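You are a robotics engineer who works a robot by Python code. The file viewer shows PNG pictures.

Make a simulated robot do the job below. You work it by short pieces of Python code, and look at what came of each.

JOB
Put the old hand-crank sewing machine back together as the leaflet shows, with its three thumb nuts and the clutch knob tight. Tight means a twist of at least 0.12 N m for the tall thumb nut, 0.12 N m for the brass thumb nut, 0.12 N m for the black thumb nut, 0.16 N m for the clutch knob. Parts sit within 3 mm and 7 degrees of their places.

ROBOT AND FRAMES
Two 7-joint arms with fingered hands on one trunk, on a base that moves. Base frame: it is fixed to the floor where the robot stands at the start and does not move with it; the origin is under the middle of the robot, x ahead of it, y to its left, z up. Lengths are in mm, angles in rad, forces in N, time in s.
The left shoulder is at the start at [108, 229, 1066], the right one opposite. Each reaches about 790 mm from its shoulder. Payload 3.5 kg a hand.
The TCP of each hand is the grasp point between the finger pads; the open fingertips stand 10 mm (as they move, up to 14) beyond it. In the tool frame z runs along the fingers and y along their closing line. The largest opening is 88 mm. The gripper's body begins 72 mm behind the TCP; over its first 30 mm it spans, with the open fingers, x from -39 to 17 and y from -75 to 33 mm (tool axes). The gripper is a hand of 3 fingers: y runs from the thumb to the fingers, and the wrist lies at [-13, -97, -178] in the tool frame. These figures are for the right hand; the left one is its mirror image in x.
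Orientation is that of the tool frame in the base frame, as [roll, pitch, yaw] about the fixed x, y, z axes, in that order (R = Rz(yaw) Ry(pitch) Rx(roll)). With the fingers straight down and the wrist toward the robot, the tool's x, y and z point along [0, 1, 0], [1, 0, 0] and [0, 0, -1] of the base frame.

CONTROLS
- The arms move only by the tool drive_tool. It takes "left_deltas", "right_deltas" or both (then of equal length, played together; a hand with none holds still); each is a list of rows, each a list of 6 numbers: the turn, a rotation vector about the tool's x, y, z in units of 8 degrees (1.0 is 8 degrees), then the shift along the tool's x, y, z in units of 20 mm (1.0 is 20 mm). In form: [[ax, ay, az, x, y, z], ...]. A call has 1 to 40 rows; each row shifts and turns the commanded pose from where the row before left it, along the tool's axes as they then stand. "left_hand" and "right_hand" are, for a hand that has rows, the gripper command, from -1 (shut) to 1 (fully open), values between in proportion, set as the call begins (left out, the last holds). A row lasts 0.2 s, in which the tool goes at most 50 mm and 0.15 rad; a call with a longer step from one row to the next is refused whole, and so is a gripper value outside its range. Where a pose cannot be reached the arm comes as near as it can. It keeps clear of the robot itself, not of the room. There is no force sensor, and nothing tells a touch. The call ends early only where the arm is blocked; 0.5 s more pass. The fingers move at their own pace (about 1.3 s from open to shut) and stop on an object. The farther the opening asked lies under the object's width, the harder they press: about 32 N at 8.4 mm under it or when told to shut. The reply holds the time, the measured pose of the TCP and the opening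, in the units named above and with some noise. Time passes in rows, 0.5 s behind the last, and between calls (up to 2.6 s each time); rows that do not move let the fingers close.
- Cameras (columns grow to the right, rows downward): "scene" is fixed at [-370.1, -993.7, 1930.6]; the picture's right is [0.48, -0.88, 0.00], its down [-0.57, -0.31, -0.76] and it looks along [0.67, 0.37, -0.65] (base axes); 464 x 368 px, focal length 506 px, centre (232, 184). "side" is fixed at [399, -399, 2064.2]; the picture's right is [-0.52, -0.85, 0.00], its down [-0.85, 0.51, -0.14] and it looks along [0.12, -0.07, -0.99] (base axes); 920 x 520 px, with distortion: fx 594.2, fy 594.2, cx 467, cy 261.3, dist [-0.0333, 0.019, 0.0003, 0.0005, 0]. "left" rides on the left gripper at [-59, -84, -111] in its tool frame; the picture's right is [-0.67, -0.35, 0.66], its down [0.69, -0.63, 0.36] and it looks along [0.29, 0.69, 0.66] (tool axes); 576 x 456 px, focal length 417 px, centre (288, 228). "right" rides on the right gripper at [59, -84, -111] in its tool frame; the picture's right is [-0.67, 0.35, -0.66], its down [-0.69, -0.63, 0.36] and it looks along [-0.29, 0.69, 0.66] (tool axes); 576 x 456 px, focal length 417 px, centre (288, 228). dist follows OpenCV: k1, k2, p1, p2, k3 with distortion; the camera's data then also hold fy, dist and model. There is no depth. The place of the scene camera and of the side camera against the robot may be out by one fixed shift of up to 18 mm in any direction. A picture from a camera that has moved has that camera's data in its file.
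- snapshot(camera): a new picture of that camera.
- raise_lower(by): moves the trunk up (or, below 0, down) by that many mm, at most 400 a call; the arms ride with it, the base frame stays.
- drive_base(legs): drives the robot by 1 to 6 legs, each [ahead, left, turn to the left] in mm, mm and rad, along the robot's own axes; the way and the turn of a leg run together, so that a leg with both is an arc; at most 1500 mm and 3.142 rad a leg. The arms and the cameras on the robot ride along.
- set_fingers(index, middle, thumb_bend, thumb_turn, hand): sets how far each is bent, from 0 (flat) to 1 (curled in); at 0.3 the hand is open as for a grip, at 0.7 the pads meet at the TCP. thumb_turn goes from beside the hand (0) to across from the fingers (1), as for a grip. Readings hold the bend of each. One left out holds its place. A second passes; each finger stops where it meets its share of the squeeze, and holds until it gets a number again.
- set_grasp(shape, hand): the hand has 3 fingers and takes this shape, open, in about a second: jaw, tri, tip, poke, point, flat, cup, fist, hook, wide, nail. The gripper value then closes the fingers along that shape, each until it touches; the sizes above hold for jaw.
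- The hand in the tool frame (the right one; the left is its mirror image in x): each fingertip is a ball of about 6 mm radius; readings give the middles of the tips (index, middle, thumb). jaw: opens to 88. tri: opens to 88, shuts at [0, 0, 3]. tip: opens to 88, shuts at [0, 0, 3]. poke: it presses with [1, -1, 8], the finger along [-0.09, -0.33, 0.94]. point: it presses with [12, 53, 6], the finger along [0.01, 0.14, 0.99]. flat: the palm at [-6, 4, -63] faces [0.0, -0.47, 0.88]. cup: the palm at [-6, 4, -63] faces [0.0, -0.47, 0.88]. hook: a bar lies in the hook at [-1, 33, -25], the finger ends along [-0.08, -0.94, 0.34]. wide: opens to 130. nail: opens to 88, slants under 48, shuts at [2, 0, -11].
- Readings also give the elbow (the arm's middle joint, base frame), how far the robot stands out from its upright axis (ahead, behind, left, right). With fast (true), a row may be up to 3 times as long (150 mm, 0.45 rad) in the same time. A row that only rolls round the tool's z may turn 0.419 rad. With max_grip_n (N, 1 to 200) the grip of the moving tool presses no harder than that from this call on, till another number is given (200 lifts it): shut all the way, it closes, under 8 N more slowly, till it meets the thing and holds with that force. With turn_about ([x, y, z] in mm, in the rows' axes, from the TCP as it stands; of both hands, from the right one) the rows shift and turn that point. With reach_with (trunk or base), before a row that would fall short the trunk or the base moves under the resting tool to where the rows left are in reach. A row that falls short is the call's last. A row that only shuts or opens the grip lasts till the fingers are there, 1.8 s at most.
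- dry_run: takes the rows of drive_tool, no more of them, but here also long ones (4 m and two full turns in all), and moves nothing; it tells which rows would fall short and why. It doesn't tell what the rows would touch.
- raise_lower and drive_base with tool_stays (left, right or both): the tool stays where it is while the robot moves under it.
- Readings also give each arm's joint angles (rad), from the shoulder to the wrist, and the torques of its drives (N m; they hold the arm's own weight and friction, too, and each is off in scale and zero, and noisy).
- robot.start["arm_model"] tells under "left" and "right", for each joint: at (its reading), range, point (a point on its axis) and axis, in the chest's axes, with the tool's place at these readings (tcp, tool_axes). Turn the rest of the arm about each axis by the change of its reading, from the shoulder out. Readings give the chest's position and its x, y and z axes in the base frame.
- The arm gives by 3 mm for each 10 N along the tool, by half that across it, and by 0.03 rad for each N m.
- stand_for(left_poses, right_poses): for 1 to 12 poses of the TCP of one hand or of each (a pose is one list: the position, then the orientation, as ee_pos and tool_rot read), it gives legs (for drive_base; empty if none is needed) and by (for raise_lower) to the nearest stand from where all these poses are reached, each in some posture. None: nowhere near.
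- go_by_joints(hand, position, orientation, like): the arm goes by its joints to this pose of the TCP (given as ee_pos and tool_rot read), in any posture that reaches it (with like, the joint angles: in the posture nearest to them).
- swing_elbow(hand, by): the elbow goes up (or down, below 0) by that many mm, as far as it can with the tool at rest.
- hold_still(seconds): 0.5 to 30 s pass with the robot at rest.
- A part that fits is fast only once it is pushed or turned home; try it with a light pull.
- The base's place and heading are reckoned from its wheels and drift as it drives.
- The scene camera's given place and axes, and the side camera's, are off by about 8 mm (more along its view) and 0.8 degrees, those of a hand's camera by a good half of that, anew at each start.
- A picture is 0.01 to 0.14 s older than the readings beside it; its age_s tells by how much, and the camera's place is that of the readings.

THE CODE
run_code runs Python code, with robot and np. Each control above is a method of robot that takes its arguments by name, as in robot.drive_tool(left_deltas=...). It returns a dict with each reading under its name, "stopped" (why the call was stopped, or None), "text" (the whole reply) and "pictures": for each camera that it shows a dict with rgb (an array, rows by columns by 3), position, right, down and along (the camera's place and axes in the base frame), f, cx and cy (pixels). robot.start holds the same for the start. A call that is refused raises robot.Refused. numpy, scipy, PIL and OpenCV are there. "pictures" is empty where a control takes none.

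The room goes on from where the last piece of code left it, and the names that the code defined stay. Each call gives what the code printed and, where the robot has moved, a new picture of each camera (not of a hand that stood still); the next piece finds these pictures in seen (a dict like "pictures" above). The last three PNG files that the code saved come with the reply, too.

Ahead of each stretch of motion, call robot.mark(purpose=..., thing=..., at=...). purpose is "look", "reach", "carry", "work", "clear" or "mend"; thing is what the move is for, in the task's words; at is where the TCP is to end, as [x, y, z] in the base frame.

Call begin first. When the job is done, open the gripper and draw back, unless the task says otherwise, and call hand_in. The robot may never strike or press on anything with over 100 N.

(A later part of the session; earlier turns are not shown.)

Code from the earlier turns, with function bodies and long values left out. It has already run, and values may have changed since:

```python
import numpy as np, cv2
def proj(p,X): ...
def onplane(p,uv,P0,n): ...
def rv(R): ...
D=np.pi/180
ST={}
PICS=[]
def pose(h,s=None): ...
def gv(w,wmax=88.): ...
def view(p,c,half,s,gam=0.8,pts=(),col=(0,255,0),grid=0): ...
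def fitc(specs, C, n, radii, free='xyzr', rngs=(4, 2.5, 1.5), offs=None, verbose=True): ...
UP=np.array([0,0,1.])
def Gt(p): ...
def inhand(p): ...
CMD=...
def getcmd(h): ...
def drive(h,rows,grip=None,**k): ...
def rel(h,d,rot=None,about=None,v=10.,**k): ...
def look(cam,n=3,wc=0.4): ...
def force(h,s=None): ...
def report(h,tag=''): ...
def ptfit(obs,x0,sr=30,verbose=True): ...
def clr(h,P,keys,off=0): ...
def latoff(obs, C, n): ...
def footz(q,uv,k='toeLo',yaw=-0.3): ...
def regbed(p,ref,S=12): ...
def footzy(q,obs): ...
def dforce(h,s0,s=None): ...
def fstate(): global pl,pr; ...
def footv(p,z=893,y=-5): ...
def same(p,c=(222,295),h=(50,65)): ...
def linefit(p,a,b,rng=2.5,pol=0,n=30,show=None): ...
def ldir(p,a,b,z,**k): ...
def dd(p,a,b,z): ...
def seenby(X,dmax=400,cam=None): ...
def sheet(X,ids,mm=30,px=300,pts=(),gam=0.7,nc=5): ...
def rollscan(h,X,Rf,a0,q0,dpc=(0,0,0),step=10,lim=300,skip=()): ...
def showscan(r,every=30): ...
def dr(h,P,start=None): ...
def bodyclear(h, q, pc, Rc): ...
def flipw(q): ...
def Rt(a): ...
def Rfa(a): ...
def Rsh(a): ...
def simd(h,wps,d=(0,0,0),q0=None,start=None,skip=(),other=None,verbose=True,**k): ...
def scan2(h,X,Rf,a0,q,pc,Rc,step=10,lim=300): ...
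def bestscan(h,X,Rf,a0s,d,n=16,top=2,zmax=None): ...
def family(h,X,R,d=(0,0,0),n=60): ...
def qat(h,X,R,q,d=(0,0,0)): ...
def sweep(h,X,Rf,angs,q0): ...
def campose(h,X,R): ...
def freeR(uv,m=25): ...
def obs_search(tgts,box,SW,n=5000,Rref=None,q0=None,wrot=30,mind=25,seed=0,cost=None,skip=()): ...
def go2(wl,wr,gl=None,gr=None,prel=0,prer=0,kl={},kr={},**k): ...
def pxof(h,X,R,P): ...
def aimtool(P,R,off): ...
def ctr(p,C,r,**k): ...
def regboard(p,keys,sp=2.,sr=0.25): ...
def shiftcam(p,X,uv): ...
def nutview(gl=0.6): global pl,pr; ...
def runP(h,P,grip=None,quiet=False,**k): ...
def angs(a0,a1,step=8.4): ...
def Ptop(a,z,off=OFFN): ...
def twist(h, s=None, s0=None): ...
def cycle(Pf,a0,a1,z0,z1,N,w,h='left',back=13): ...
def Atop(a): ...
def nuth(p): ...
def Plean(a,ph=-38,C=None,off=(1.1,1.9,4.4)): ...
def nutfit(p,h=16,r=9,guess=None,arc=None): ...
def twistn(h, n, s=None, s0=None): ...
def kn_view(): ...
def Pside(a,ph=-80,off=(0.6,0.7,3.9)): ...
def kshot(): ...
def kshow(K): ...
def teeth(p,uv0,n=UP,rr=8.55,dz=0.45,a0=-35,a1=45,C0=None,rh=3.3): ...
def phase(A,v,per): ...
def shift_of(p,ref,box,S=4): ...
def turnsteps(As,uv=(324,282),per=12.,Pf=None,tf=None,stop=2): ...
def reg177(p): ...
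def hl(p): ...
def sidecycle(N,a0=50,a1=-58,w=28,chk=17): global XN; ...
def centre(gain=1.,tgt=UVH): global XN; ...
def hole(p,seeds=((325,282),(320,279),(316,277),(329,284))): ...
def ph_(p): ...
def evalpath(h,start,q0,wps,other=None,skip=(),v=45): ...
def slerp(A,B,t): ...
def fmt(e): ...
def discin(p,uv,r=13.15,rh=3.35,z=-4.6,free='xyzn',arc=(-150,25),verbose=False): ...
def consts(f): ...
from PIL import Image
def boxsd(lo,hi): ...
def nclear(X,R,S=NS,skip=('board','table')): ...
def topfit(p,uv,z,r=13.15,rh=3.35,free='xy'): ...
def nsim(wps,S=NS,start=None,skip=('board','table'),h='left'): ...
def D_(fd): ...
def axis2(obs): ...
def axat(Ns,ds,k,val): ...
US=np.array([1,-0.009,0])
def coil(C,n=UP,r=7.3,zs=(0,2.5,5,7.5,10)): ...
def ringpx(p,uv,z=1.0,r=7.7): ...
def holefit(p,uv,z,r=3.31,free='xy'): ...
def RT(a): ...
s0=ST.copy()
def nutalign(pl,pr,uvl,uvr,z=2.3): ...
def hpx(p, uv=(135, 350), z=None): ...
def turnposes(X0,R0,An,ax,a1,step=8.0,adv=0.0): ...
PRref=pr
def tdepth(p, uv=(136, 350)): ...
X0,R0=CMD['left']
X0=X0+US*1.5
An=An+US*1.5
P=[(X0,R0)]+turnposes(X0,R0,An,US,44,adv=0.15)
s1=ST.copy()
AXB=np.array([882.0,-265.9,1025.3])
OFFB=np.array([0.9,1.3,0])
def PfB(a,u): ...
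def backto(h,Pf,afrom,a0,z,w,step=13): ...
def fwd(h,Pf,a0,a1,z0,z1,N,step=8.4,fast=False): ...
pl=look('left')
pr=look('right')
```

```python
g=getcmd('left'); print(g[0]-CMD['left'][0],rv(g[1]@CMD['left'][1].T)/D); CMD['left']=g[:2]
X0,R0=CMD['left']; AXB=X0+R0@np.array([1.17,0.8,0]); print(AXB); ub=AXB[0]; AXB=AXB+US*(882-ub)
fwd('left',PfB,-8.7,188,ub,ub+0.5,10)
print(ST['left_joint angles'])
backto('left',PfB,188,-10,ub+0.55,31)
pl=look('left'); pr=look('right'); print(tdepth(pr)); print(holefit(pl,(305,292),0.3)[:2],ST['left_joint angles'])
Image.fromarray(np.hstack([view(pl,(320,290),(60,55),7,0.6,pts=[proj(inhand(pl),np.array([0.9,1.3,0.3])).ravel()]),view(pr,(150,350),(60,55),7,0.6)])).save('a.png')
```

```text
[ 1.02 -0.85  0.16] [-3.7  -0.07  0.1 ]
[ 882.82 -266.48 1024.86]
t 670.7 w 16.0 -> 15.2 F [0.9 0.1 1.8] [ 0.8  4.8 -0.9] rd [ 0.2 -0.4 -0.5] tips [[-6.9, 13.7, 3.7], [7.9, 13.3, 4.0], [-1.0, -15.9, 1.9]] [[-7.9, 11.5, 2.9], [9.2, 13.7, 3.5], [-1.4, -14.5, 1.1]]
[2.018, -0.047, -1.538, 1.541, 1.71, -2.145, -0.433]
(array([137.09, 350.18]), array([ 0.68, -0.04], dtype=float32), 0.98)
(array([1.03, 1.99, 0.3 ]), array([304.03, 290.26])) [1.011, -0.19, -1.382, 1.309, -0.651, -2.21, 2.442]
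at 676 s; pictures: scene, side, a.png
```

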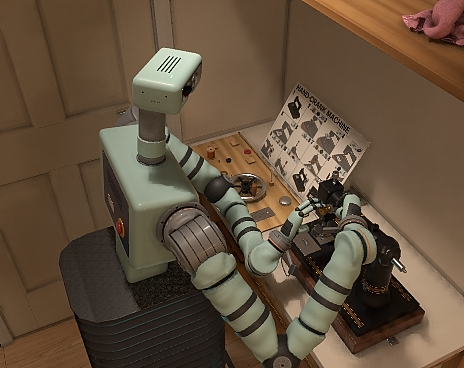

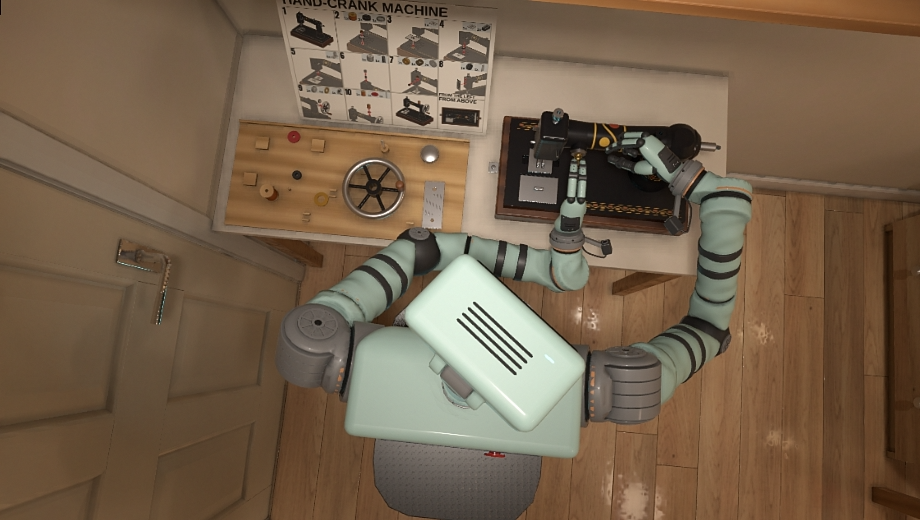

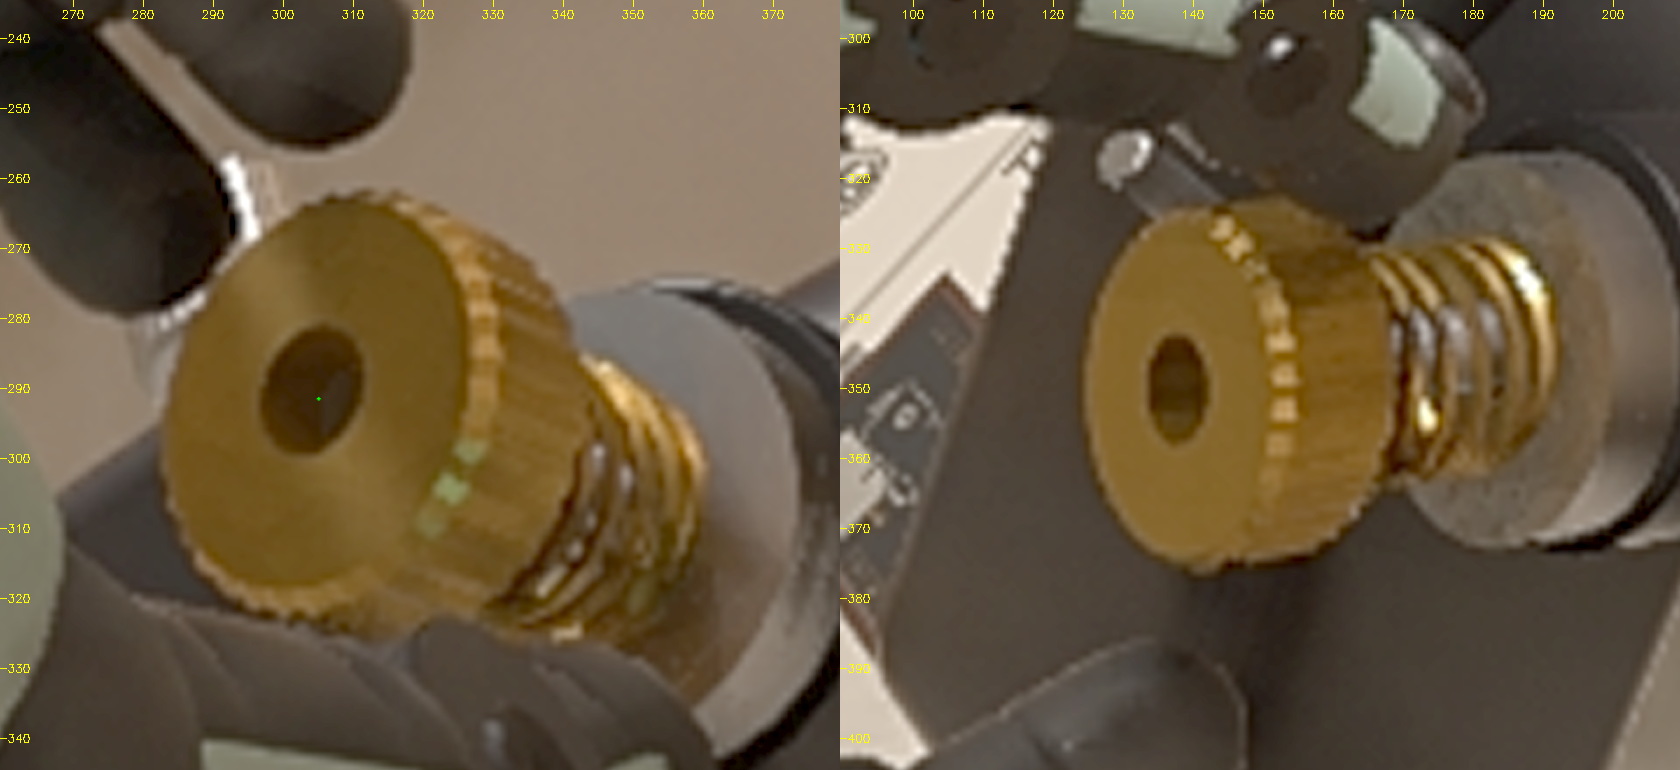

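```python
AXB=AXB+[0,0.35,0]; OFFB=np.array([1.25,1.5,0]); ub+=0.55
DEP=[137.09]; ims=[]
def bstroke(N=10,a1=188):
    global ub
    fwd('left',PfB,-10,a1,ub,ub+0.5,N,step=10,fast=True); ub+=0.52
    backto('left',PfB,a1,-10,ub,31)
    pl=look('left'); pr=look('right'); d=tdepth(pr,(DEP[-1]+1,350)); DEP.append(d[0][0]); print('   depth',d[0],'inhand',holefit(pl,(305,292),0.3)[0])
    ims.append(view(pr,(160,350),(42,34),7,0.6)); return pl,pr
for i in range(4):
    pl,pr=bstroke()
    if DEP[-1]-DEP[-2]<0.5: break
Image.fromarray(np.hstack(ims[-3:])).save('a.png')
```

```text
t 681.4 w 15.5 -> 14.4 F [1.2 0.9 0.4] [ 0.9 -3.3 -0.7] rd [-2.  -1.6 -0.6] tips [[-7.0, 14.2, 3.0], [7.2, 14.7, 3.1], [-0.7, -13.7, 2.0]] [[-7.2, 11.3, 2.7], [8.3, 12.0, 4.0], [-0.3, -13.5, 0.6]]
   depth [138.19 350.05] inhand [-0.3   0.62  0.3 ]
t 692.3 w 16.7 -> 15.5 F [1.  0.6 1.8] [ 0.5 -2.5 -0.1] rd [ 0.4 -0.6  0.8] tips [[-7.6, 14.8, 3.4], [7.5, 13.3, 3.3], [-0.1, -13.7, 1.6]] [[-6.4, 12.4, 3.1], [8.3, 13.7, 3.1], [-0.3, -13.0, 2.2]]
   depth [139.35 349.37] inhand [-0.16  0.61  0.3 ]
t 703.4 w 19.0 -> 18.3 F [ 1.3 -0.1  1.5] [ 0.8 -4.5 -1.7] rd [-2.  -0.5  0.4] tips [[-7.0, 13.4, 3.2], [7.5, 14.2, 2.7], [0.3, -14.2, 2.5]] [[-6.5, 12.6, 3.4], [7.5, 15.0, 2.8], [0.0, -13.9, 2.2]]
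   depth [139.95 349.59] inhand [0.96 1.2  0.3 ]
t 714.6 w 16.8 -> 16.1 F [2.4 0.6 0.1] [-1.7 -4.7 -3.1] rd [-3.8 -0.8 -0.4] tips [[-7.9, 12.4, 2.5], [7.5, 13.2, 3.9], [-0.5, -13.8, 2.1]] [[-7.2, 12.0, 2.9], [7.5, 14.2, 3.1], [0.8, -13.9, 2.3]]
   depth [140.27 349.69] inhand [1.44 1.36 0.3 ]
at 720 s; pictures: scene, left, side, a.png
```

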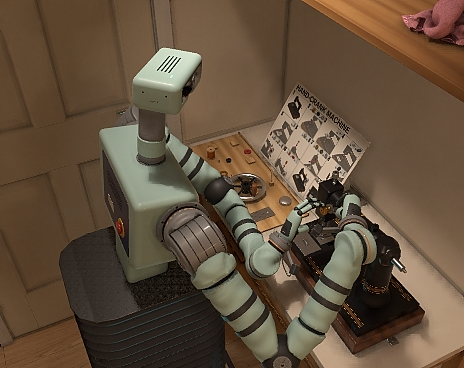

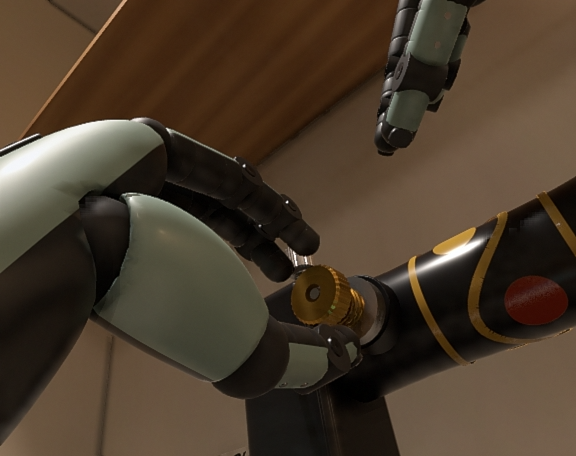

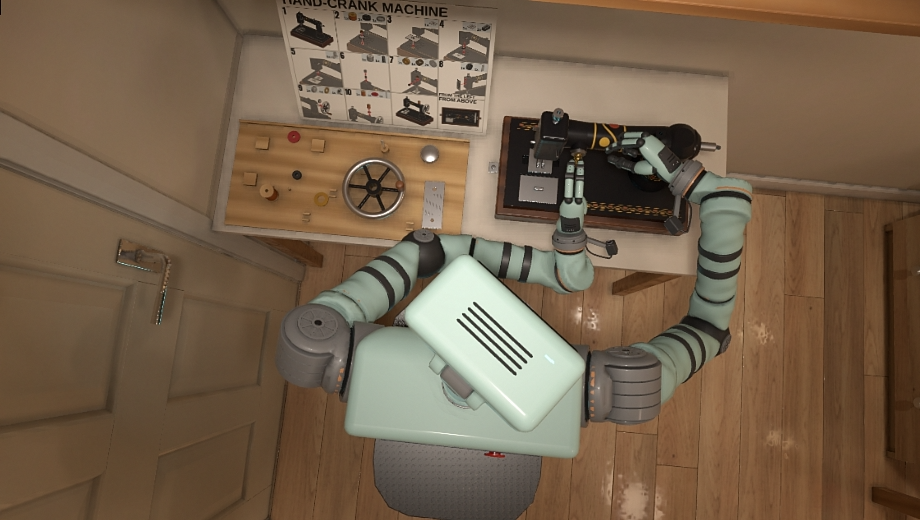

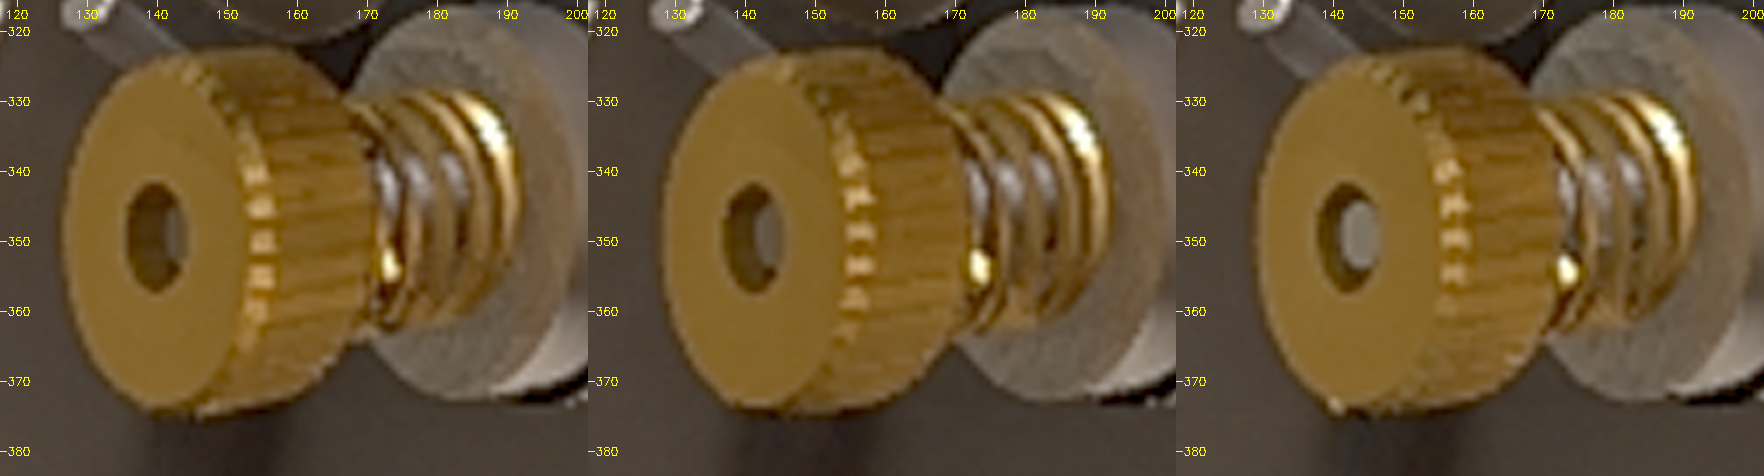

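```python
g=getcmd('left'); print(g[0]-CMD['left'][0],rv(g[1]@CMD['left'][1].T)/D); CMD['left']=g[:2]
def edepth(p,x0):
    d=tdepth(p)[1]; im=p['rgb'].astype(np.float32); c=im[...,0]-im[...,2]
    y=int(round(350+d[1])); prof=c[y-3:y+4,int(x0)-6:int(x0)+8].mean(0); gr=np.diff(prof); k=gr.argmax()
    w=np.clip(gr[max(k-2,0):k+3],0,None); xs=np.arange(max(k-2,0),k+3)[:len(w)]
    return round(float(int(x0)-6+0.5+(w*xs).sum()/w.sum()-d[0]),2)
Rr=[p for p in PICS if p['cam']=='right'][-6:]
print([edepth(p,126) for p in Rr])
print(holefit(pl,(314,293),3.0)[:2], ub, CMD['left'][0])
Xg,Rg=Gt(pl); q=inhand(pl)
f=fitc([(q,0,{'arc':(-200,60)})],onplane(q,(313.5,293),np.array([0,0,3.]),UP),UP,[10.1],free='xyz',rngs=(2.5,1.5))
Image.fromarray(view(q,(320,290),(60,55),7,0.6,pts=[f['rings'][0],[np.array([1.25,1.5,0.3])]])).save('a.png')
```

```text
[-2.37  0.62  1.13] [-6.58  0.15 -0.02]
[122.97, 123.87, 124.95, 126.18, 127.45, 128.48]
(array([-0.12,  0.91,  3.  ]), array([312.21, 292.44])) 885.4531248194899 [ 883.07 -267.03 1024.73]
C [-0.07  0.88  2.93] n  r [10.1] o  N [46] med 0.14
at 720 s; pictures: scene, side, a.png
```

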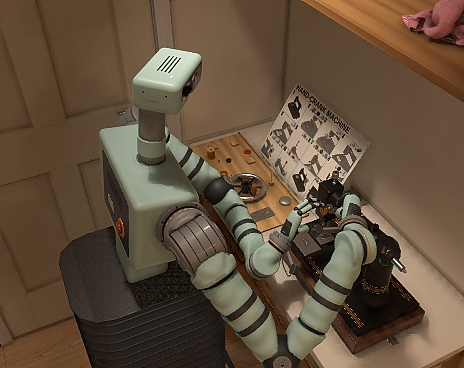

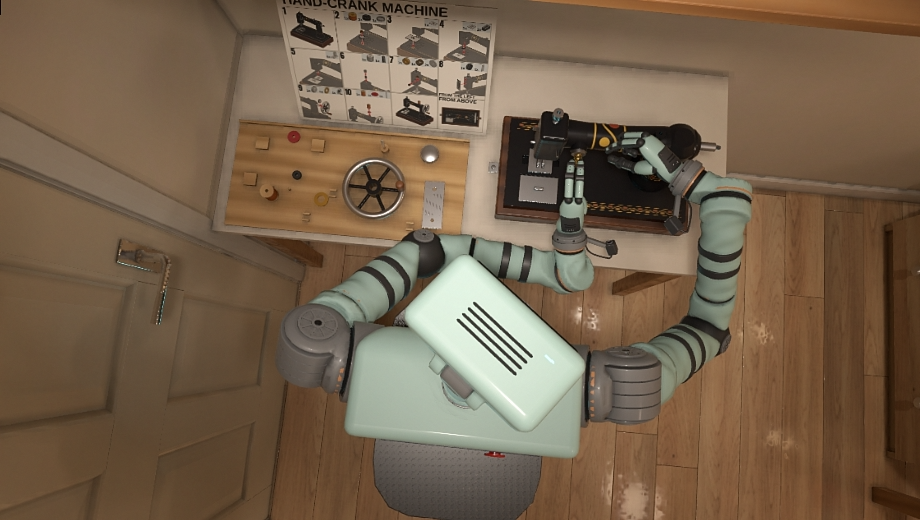

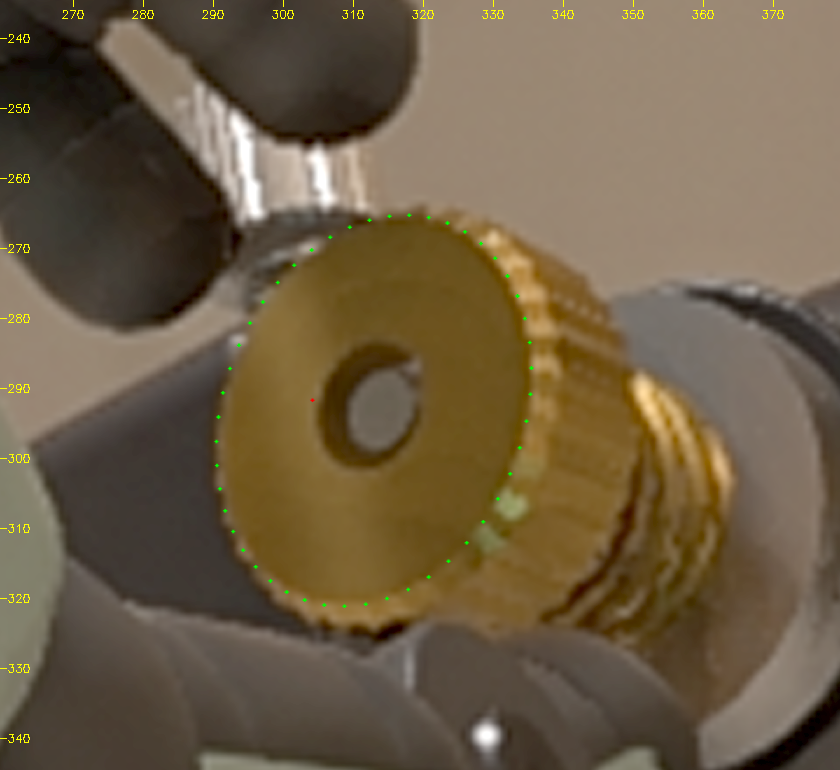

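```python
AXB=np.array([882.0,-266.6,1025.3]); OFFB=np.array([1.0,1.4,0]); ub=885.7
DEP=[128.48]; ims=[]
def sync(h):
    g=getcmd(h); d=(g[0]-CMD[h][0]).round(1),(rv(g[1]@CMD[h][1].T)/D).round(1); CMD[h]=g[:2]; return d
def nutin(pl,uv=(305,292),z=0.3,r=10.1):
    q=inhand(pl); f=fitc([(q,0,{'arc':(-200,60)})],onplane(q,uv,np.array([0,0,z]),UP),UP,[r],free='xyz',rngs=(4,2.5,1.5),verbose=False); return f['C']
def bstroke(N=10,a1=188):
    global ub
    fwd('left',PfB,-12,a1,ub,ub+0.5,N,step=10,fast=True); ub+=0.5
    drive('left',[[0]*6],grip=gv(31)); d=sync('left')
    A=np.linspace(a1,-12,17)[1:]; runP('left',[PfB(a,ub) for a in A],quiet=True,fast=True)
    pl=look('left'); pr=look('right'); DEP.append(edepth(pr,DEP[-1]+1)); print('   sync',d,'depth',DEP[-1],'inhand',nutin(pl))
    ims.append(view(pr,(160,350),(42,34),7,0.6)); return pl,pr
runP('left',[PfB(-12,ub)],quiet=True)
for i in range(4):
    pl,pr=bstroke()
    if DEP[-1]-DEP[-2]<0.7: break
Image.fromarray(np.hstack(ims[-3:])).save('a.png')
```

```text
t 726.0 w 18.0 -> 15.3 F [0.3 1.4 1.5] [-2.7 -1.5 -0.2] rd [-0.5 -1.5 -0.9] tips [[-6.5, 14.8, 3.0], [6.6, 14.4, 3.1], [-0.2, -15.0, 1.9]] [[-7.2, 12.4, 3.3], [7.8, 12.8, 2.5], [-0.4, -14.0, 2.7]]
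   sync (array([-0.6,  0.3, -0.3]), array([ 0., -0.,  0.])) depth 129.66 inhand [ 0.05  0.73 -0.16]
t 736.5 w 16.3 -> 15.3 F [0.7 1.5 2.5] [-0.3 -0.6 -4.3] rd [ 0.2  1.4 -1.4] tips [[-8.7, 12.6, 3.9], [8.4, 12.9, 2.9], [0.0, -15.4, 2.1]] [[-7.2, 11.4, 2.4], [6.6, 12.9, 4.3], [-1.7, -13.7, 1.8]]
   sync (array([-0.9,  1.5,  0.4]), array([-6.7,  0.1, -0. ])) depth 130.28 inhand [-0.2  0.9 -1.8]
at 742 s; pictures: scene, left, side, a.png
```

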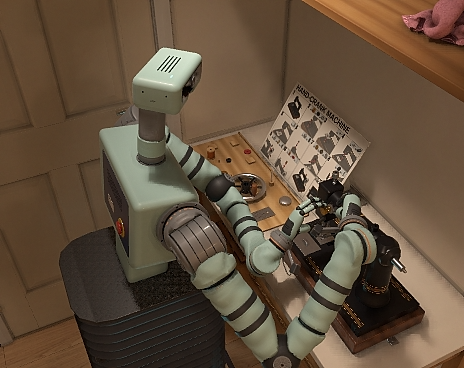

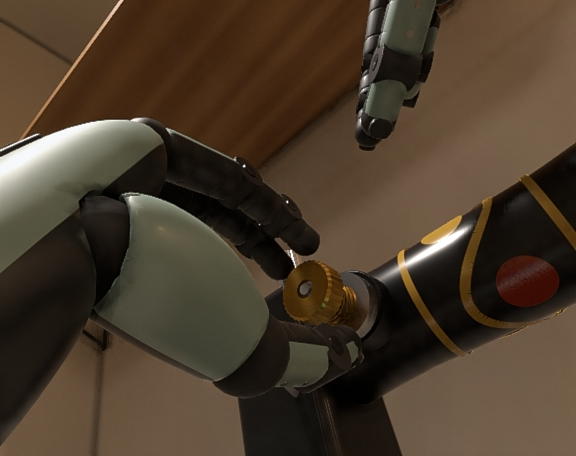

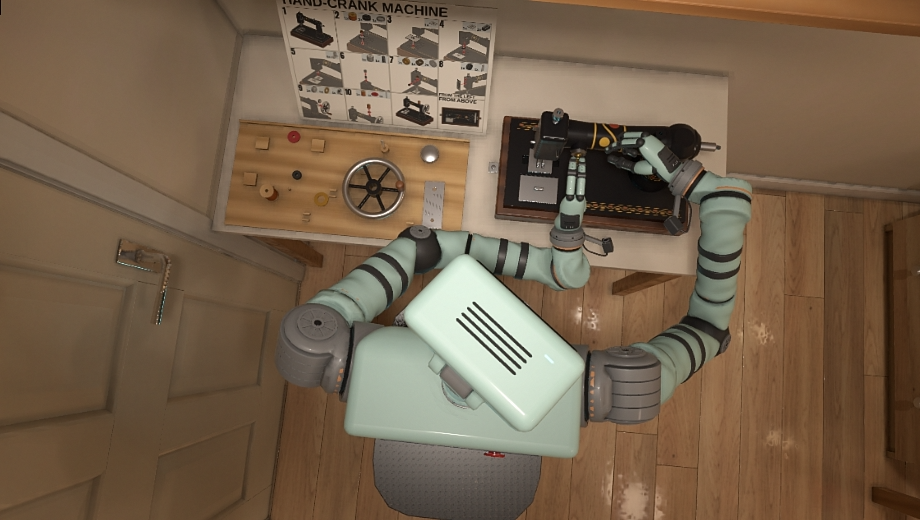

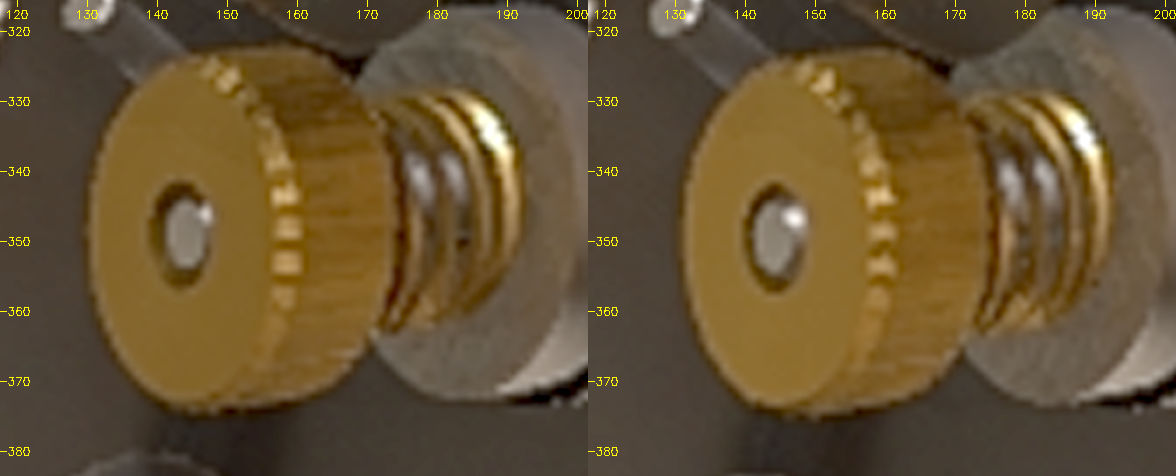

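```python
def kprof(p,Cn,uv0,r=10.6,dz=0.45,th=np.arange(-60,61,1.0),ax=US):
    d=tdepth(p)[1]; p2,_=shiftcam(p,Cn,np.array(uv0)+d)
    e1=p2['position']-Cn; e1-=ax*(e1@ax); e1/=np.linalg.norm(e1); e2=np.cross(ax,e1)
    Pp=Cn+ax*dz+r*(np.cos(th*D)[:,None]*e1+np.sin(th*D)[:,None]*e2); uv=proj(p2,Pp).astype(np.float32)
    g=p['rgb'].astype(np.float32).mean(2)
    return th,cv2.remap(g,uv[:,0][None],uv[:,1][None],cv2.INTER_CUBIC)[0],uv
def kphase(p,nt=32,lo=-35,hi=30,**k):
    th,v,uv=kprof(p,np.array([886.0,-268,1025.3]),(144.2-0.7,349.5),**k); m=(th>=lo)&(th<=hi); w=np.hanning(m.sum()); vv=v[m]-np.polyval(np.polyfit(th[m],v[m],2),th[m])
    z=(w*vv*np.exp(-1j*nt*th[m]*D)).sum()/w.sum(); return round(float((-np.angle(z)/D/nt)%(360/nt)),1),round(float(abs(z)),1)
print([(nt,kphase(pr,nt)) for nt in (24,26,28,30,32,34,36,40)])
print([(nt,kphase(Rr[-1],nt)) for nt in (24,26,28,30,32,34,36,40)])
th,v,uv=kprof(pr,np.array([886.0,-268,1025.3]),(143.5,349.5))
Image.fromarray(view(pr,(155,350),(30,30),14,0.6,pts=[uv[::5]])).save('a.png')
```

```text
[(24, (4.9, 5.9)), (26, (4.1, 9.8)), (28, (3.6, 14.0)), (30, (3.2, 17.2)), (32, (2.9, 18.6)), (34, (2.6, 17.8)), (36, (2.4, 14.9)), (40, (1.7, 6.2))]
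[(24, (8.7, 5.9)), (26, (7.8, 7.7)), (28, (7.1, 9.1)), (30, (6.5, 9.5)), (32, (5.9, 9.0)), (34, (5.5, 7.6)), (36, (5.0, 5.7)), (40, (4.4, 2.1))]
at 742 s; pictures: a.png
```

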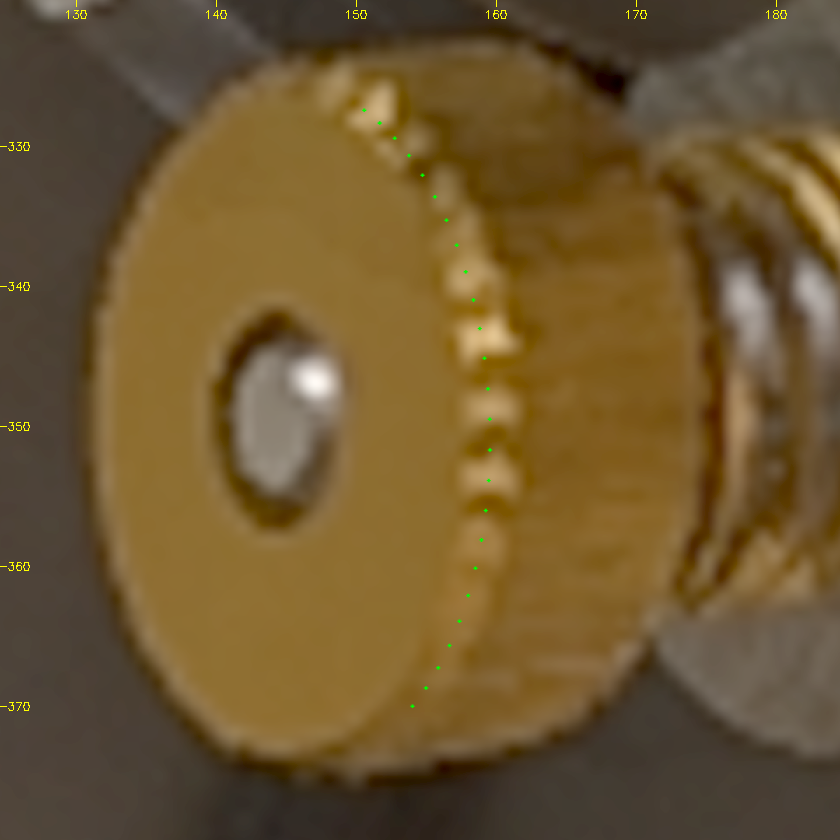

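```python
def lphase(p,uv,z,nt=32,r=10.65,dz=0.45,lo=-28,hi=40,rh=3.31,show=False):
    C,uvc,f=holefit(p,uv,z,r=rh); q=inhand(p); th=np.arange(lo,hi+1,1.0)
    Pp=C+[0,0,dz]+r*np.c_[np.cos((180+th)*D),np.sin((180+th)*D),0*th]; u=proj(q,Pp).astype(np.float32)
    g=p['rgb'].astype(np.float32).mean(2); v=cv2.remap(g,u[:,0][None],u[:,1][None],cv2.INTER_CUBIC)[0]
    w=np.hanning(len(v)); vv=v-np.polyval(np.polyfit(th,v,2),th); zz=(w*vv*np.exp(-1j*nt*th*D)).sum()/w.sum()
    return round(float((-np.angle(zz)/D/nt)%(360/nt)),1),round(float(abs(zz)),1),uvc,u
print(lphase(pl,(303.5,289),-1.0)[:3])
ub=886.0; a=-12.0
runP('left',[PfB(a,ub)],quiet=True)
drive('left',[[0]*6],grip=-1,max_grip_n=18)
ims=[];imr=[]; uvh=(304,290)
def obs():
    global uvh,pl,pr
    pl=look('left'); pr=look('right'); L=lphase(pl,uvh,-0.5)
    Ra=(np.degrees(np.arctan2(-pose('left')[1][1,1],pose('left')[1][2,1])))
    print('a %.1f rd %.1f'%(a,Ra),'L',L[:2],L[2].round(1),'R',kphase(pr,lo=-10,hi=45),'w',ST['left_width'],ST['left_fingertips'],force('left')[0])
    ims.append(view(pl,(320,290),(32,36),6,0.6,pts=[L[3][::8]])); imr.append(view(pr,(155,350),(32,36),6,0.6))
obs()
for i in range(4):
    a+=4.0; runP('left',[PfB(a,ub)],quiet=True); obs()
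Image.fromarray(np.vstack([np.hstack(ims),np.hstack(imr)])).save('a.png')
```

```text
(10.8, 9.8, array([304.04, 288.47]))
a -12.0 rd -11.9 L (10.5, 9.4) [304.9 288.9] R (2.8, 15.3) w 15.0 [[-7.8, 12.5, 3.1], [8.3, 12.4, 3.3], [0.6, -13.2, 2.0]] [ 1.9 -0.2  0.9]
a -8.0 rd -7.9 L (2.0, 7.0) [305.5 292.4] R (6.4, 13.9) w 13.9 [[-8.4, 12.4, 3.0], [8.3, 12.4, 3.3], [0.6, -13.2, 2.0]] [2.3 1.1 2. ]
a -4.0 rd -4.4 L (3.2, 1.9) [303.1 288. ] R (10.5, 13.4) w 13.5 [[-8.4, 12.4, 3.0], [8.3, 12.4, 3.3], [0.6, -13.2, 2.0]] [3.1 0.8 3.1]
a 0.0 rd 0.2 L (10.5, 6.2) [305.9 288.4] R (3.6, 11.2) w 13.4 [[-8.4, 12.4, 3.0], [8.3, 12.4, 3.3], [0.6, -13.2, 2.0]] [3.2 0.9 3.8]
a 4.0 rd 4.2 L (11.2, 3.4) [305.5 288.5] R (7.8, 11.0) w 13.4 [[-8.4, 12.4, 3.0], [8.3, 12.4, 3.3], [0.9, -12.5, 2.0]] [ 2.4 -1.4  3.5]
at 747 s; pictures: scene, left, side, a.png
```

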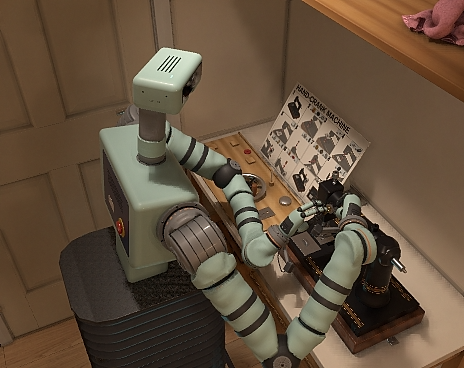

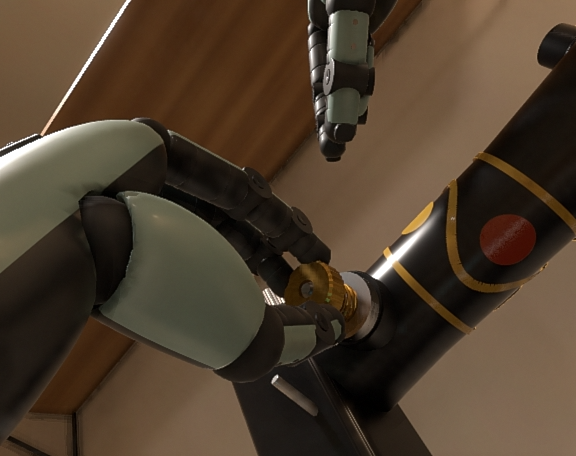

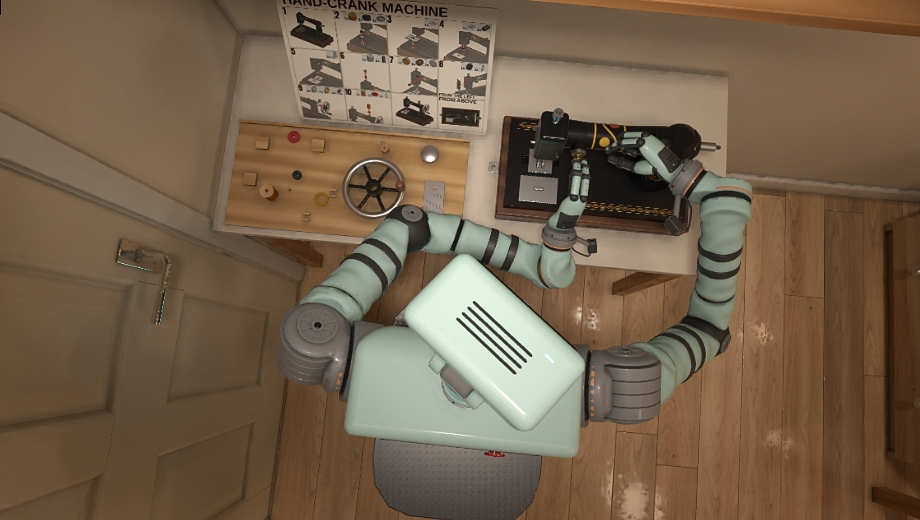

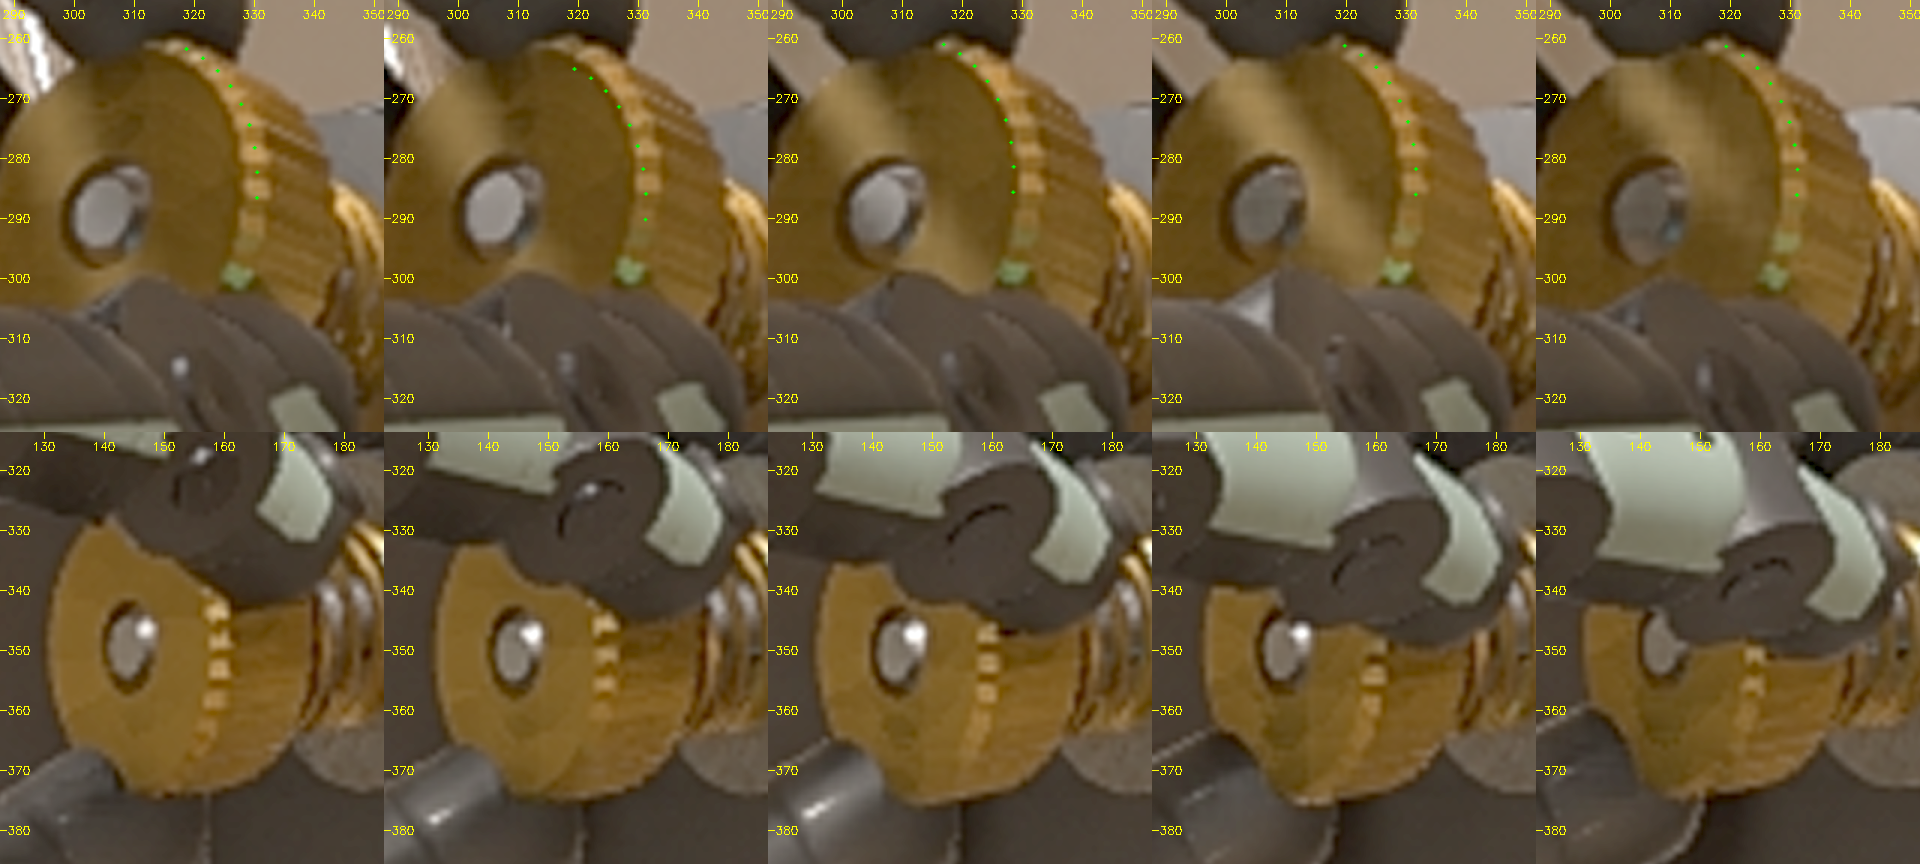

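```python
ims=[];imr=[]
def seg(da,adv=True):
    global a,ub
    n=int(np.ceil(da/8.4)); P=[]
    for i in range(n):
        a+=da/n; ub+=da/n/360*0.95; P.append(PfB(a,ub))
    runP('left',P,quiet=True); obs()
for i in range(4):
    seg(45.0)
    if abs(ST['left_fingertips'][2][0])>3: break
Image.fromarray(np.vstack([np.hstack(ims),np.hstack(imr)])).save('a.png')
```

```text
a 49.0 rd 49.1 L (8.9, 3.6) [306.1 290. ] R (0.5, 5.0) w 14.3 [[-7.2, 13.9, 3.0], [8.3, 12.4, 3.3], [-0.8, -12.3, 1.6]] [ 2.3 -3.   5.2]
a 94.0 rd 93.8 L (6.5, 0.2) [306.1 288.8] R (7.3, 0.4) w 15.2 [[-6.5, 15.0, 4.0], [8.6, 11.4, 2.6], [1.6, -12.2, 1.0]] [  5.  -11.3  10.8]
a 139.0 rd 138.7 L (6.9, 0.2) [305.1 289.4] R (9.0, 19.3) w 13.9 [[-8.6, 13.2, 3.5], [8.6, 11.4, 2.6], [2.7, -11.7, 0.6]] [  5.4 -17.2   5.6]
a 184.0 rd -176.0 L (0.8, 5.5) [306.7 291. ] R (8.7, 11.0) w 13.9 [[-6.9, 13.3, 4.1], [8.6, 11.4, 2.6], [2.0, -12.5, 2.0]] [  1.9 -10.9  -0.9]
at 754 s; pictures: scene, left, side, a.png
```

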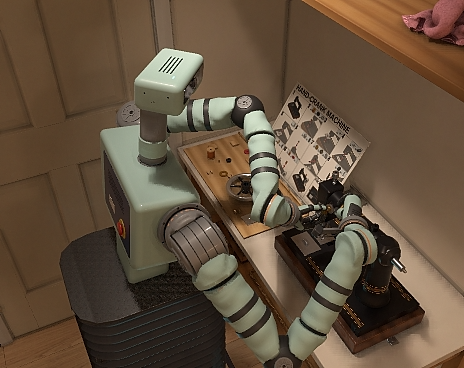

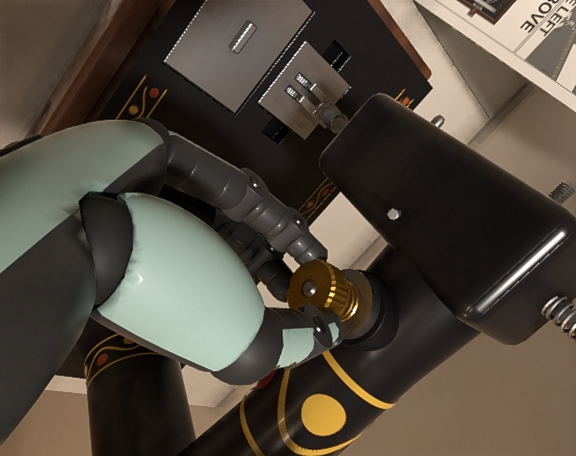

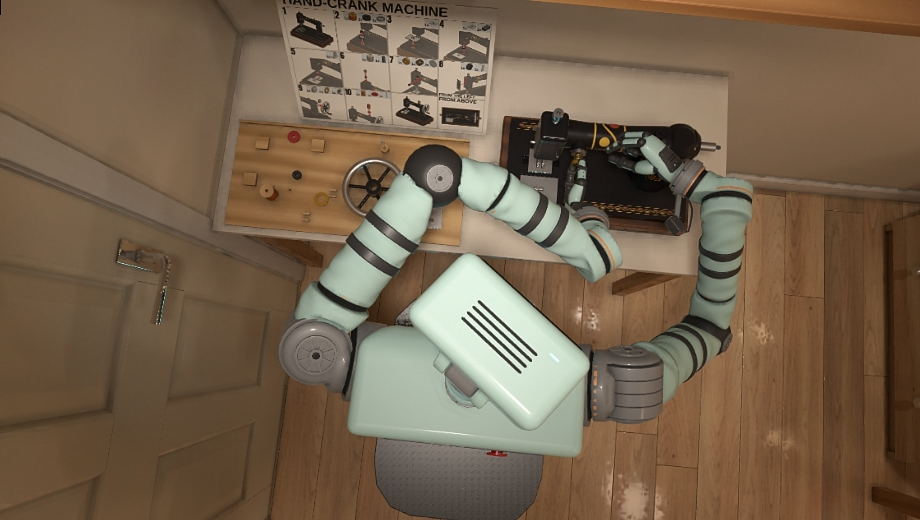

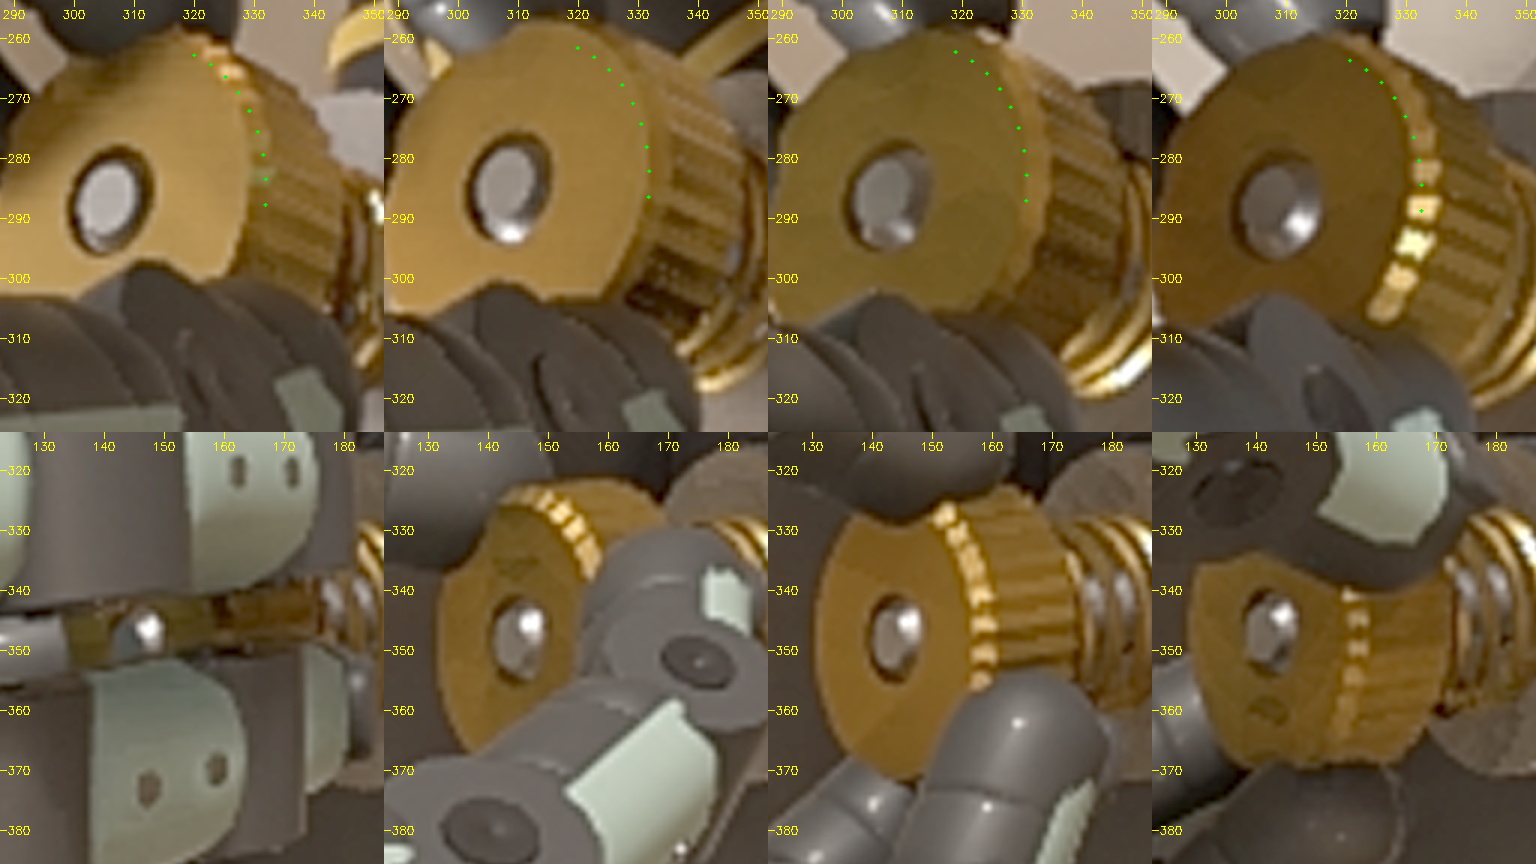

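```python
ims=[];imr=[]
AXB=AXB+[0,-1.6,0]
for da in (2.0,3.5,3.5):
    a+=da; runP('left',[PfB(a,ub)],quiet=True); obs()
print(edepth(pr,131))
Image.fromarray(np.vstack([np.hstack(ims),np.hstack(imr)])).save('a.png')
```

```text
a 186.0 rd -174.0 L (5.6, 3.0) [304.4 290.6] R (0.1, 13.2) w 13.8 [[-8.2, 13.3, 3.8], [8.7, 13.4, 3.3], [3.0, -13.1, 1.5]] [ 1.5 -6.  -0.2]
a 189.5 rd -170.7 L (8.6, 5.9) [306.6 290.6] R (10.0, 13.6) w 13.5 [[-9.3, 12.9, 3.3], [8.7, 13.4, 3.3], [2.7, -12.5, 1.8]] [ 1.  -3.5 -0. ]
a 193.0 rd -167.2 L (10.0, 7.3) [305.6 288.3] R (0.8, 13.5) w 13.0 [[-8.6, 12.8, 2.1], [8.7, 13.4, 3.3], [3.9, -13.2, 2.5]] [ 5.3 -6.5  0.9]
131.03
at 756 s; pictures: scene, left, side, a.png
```

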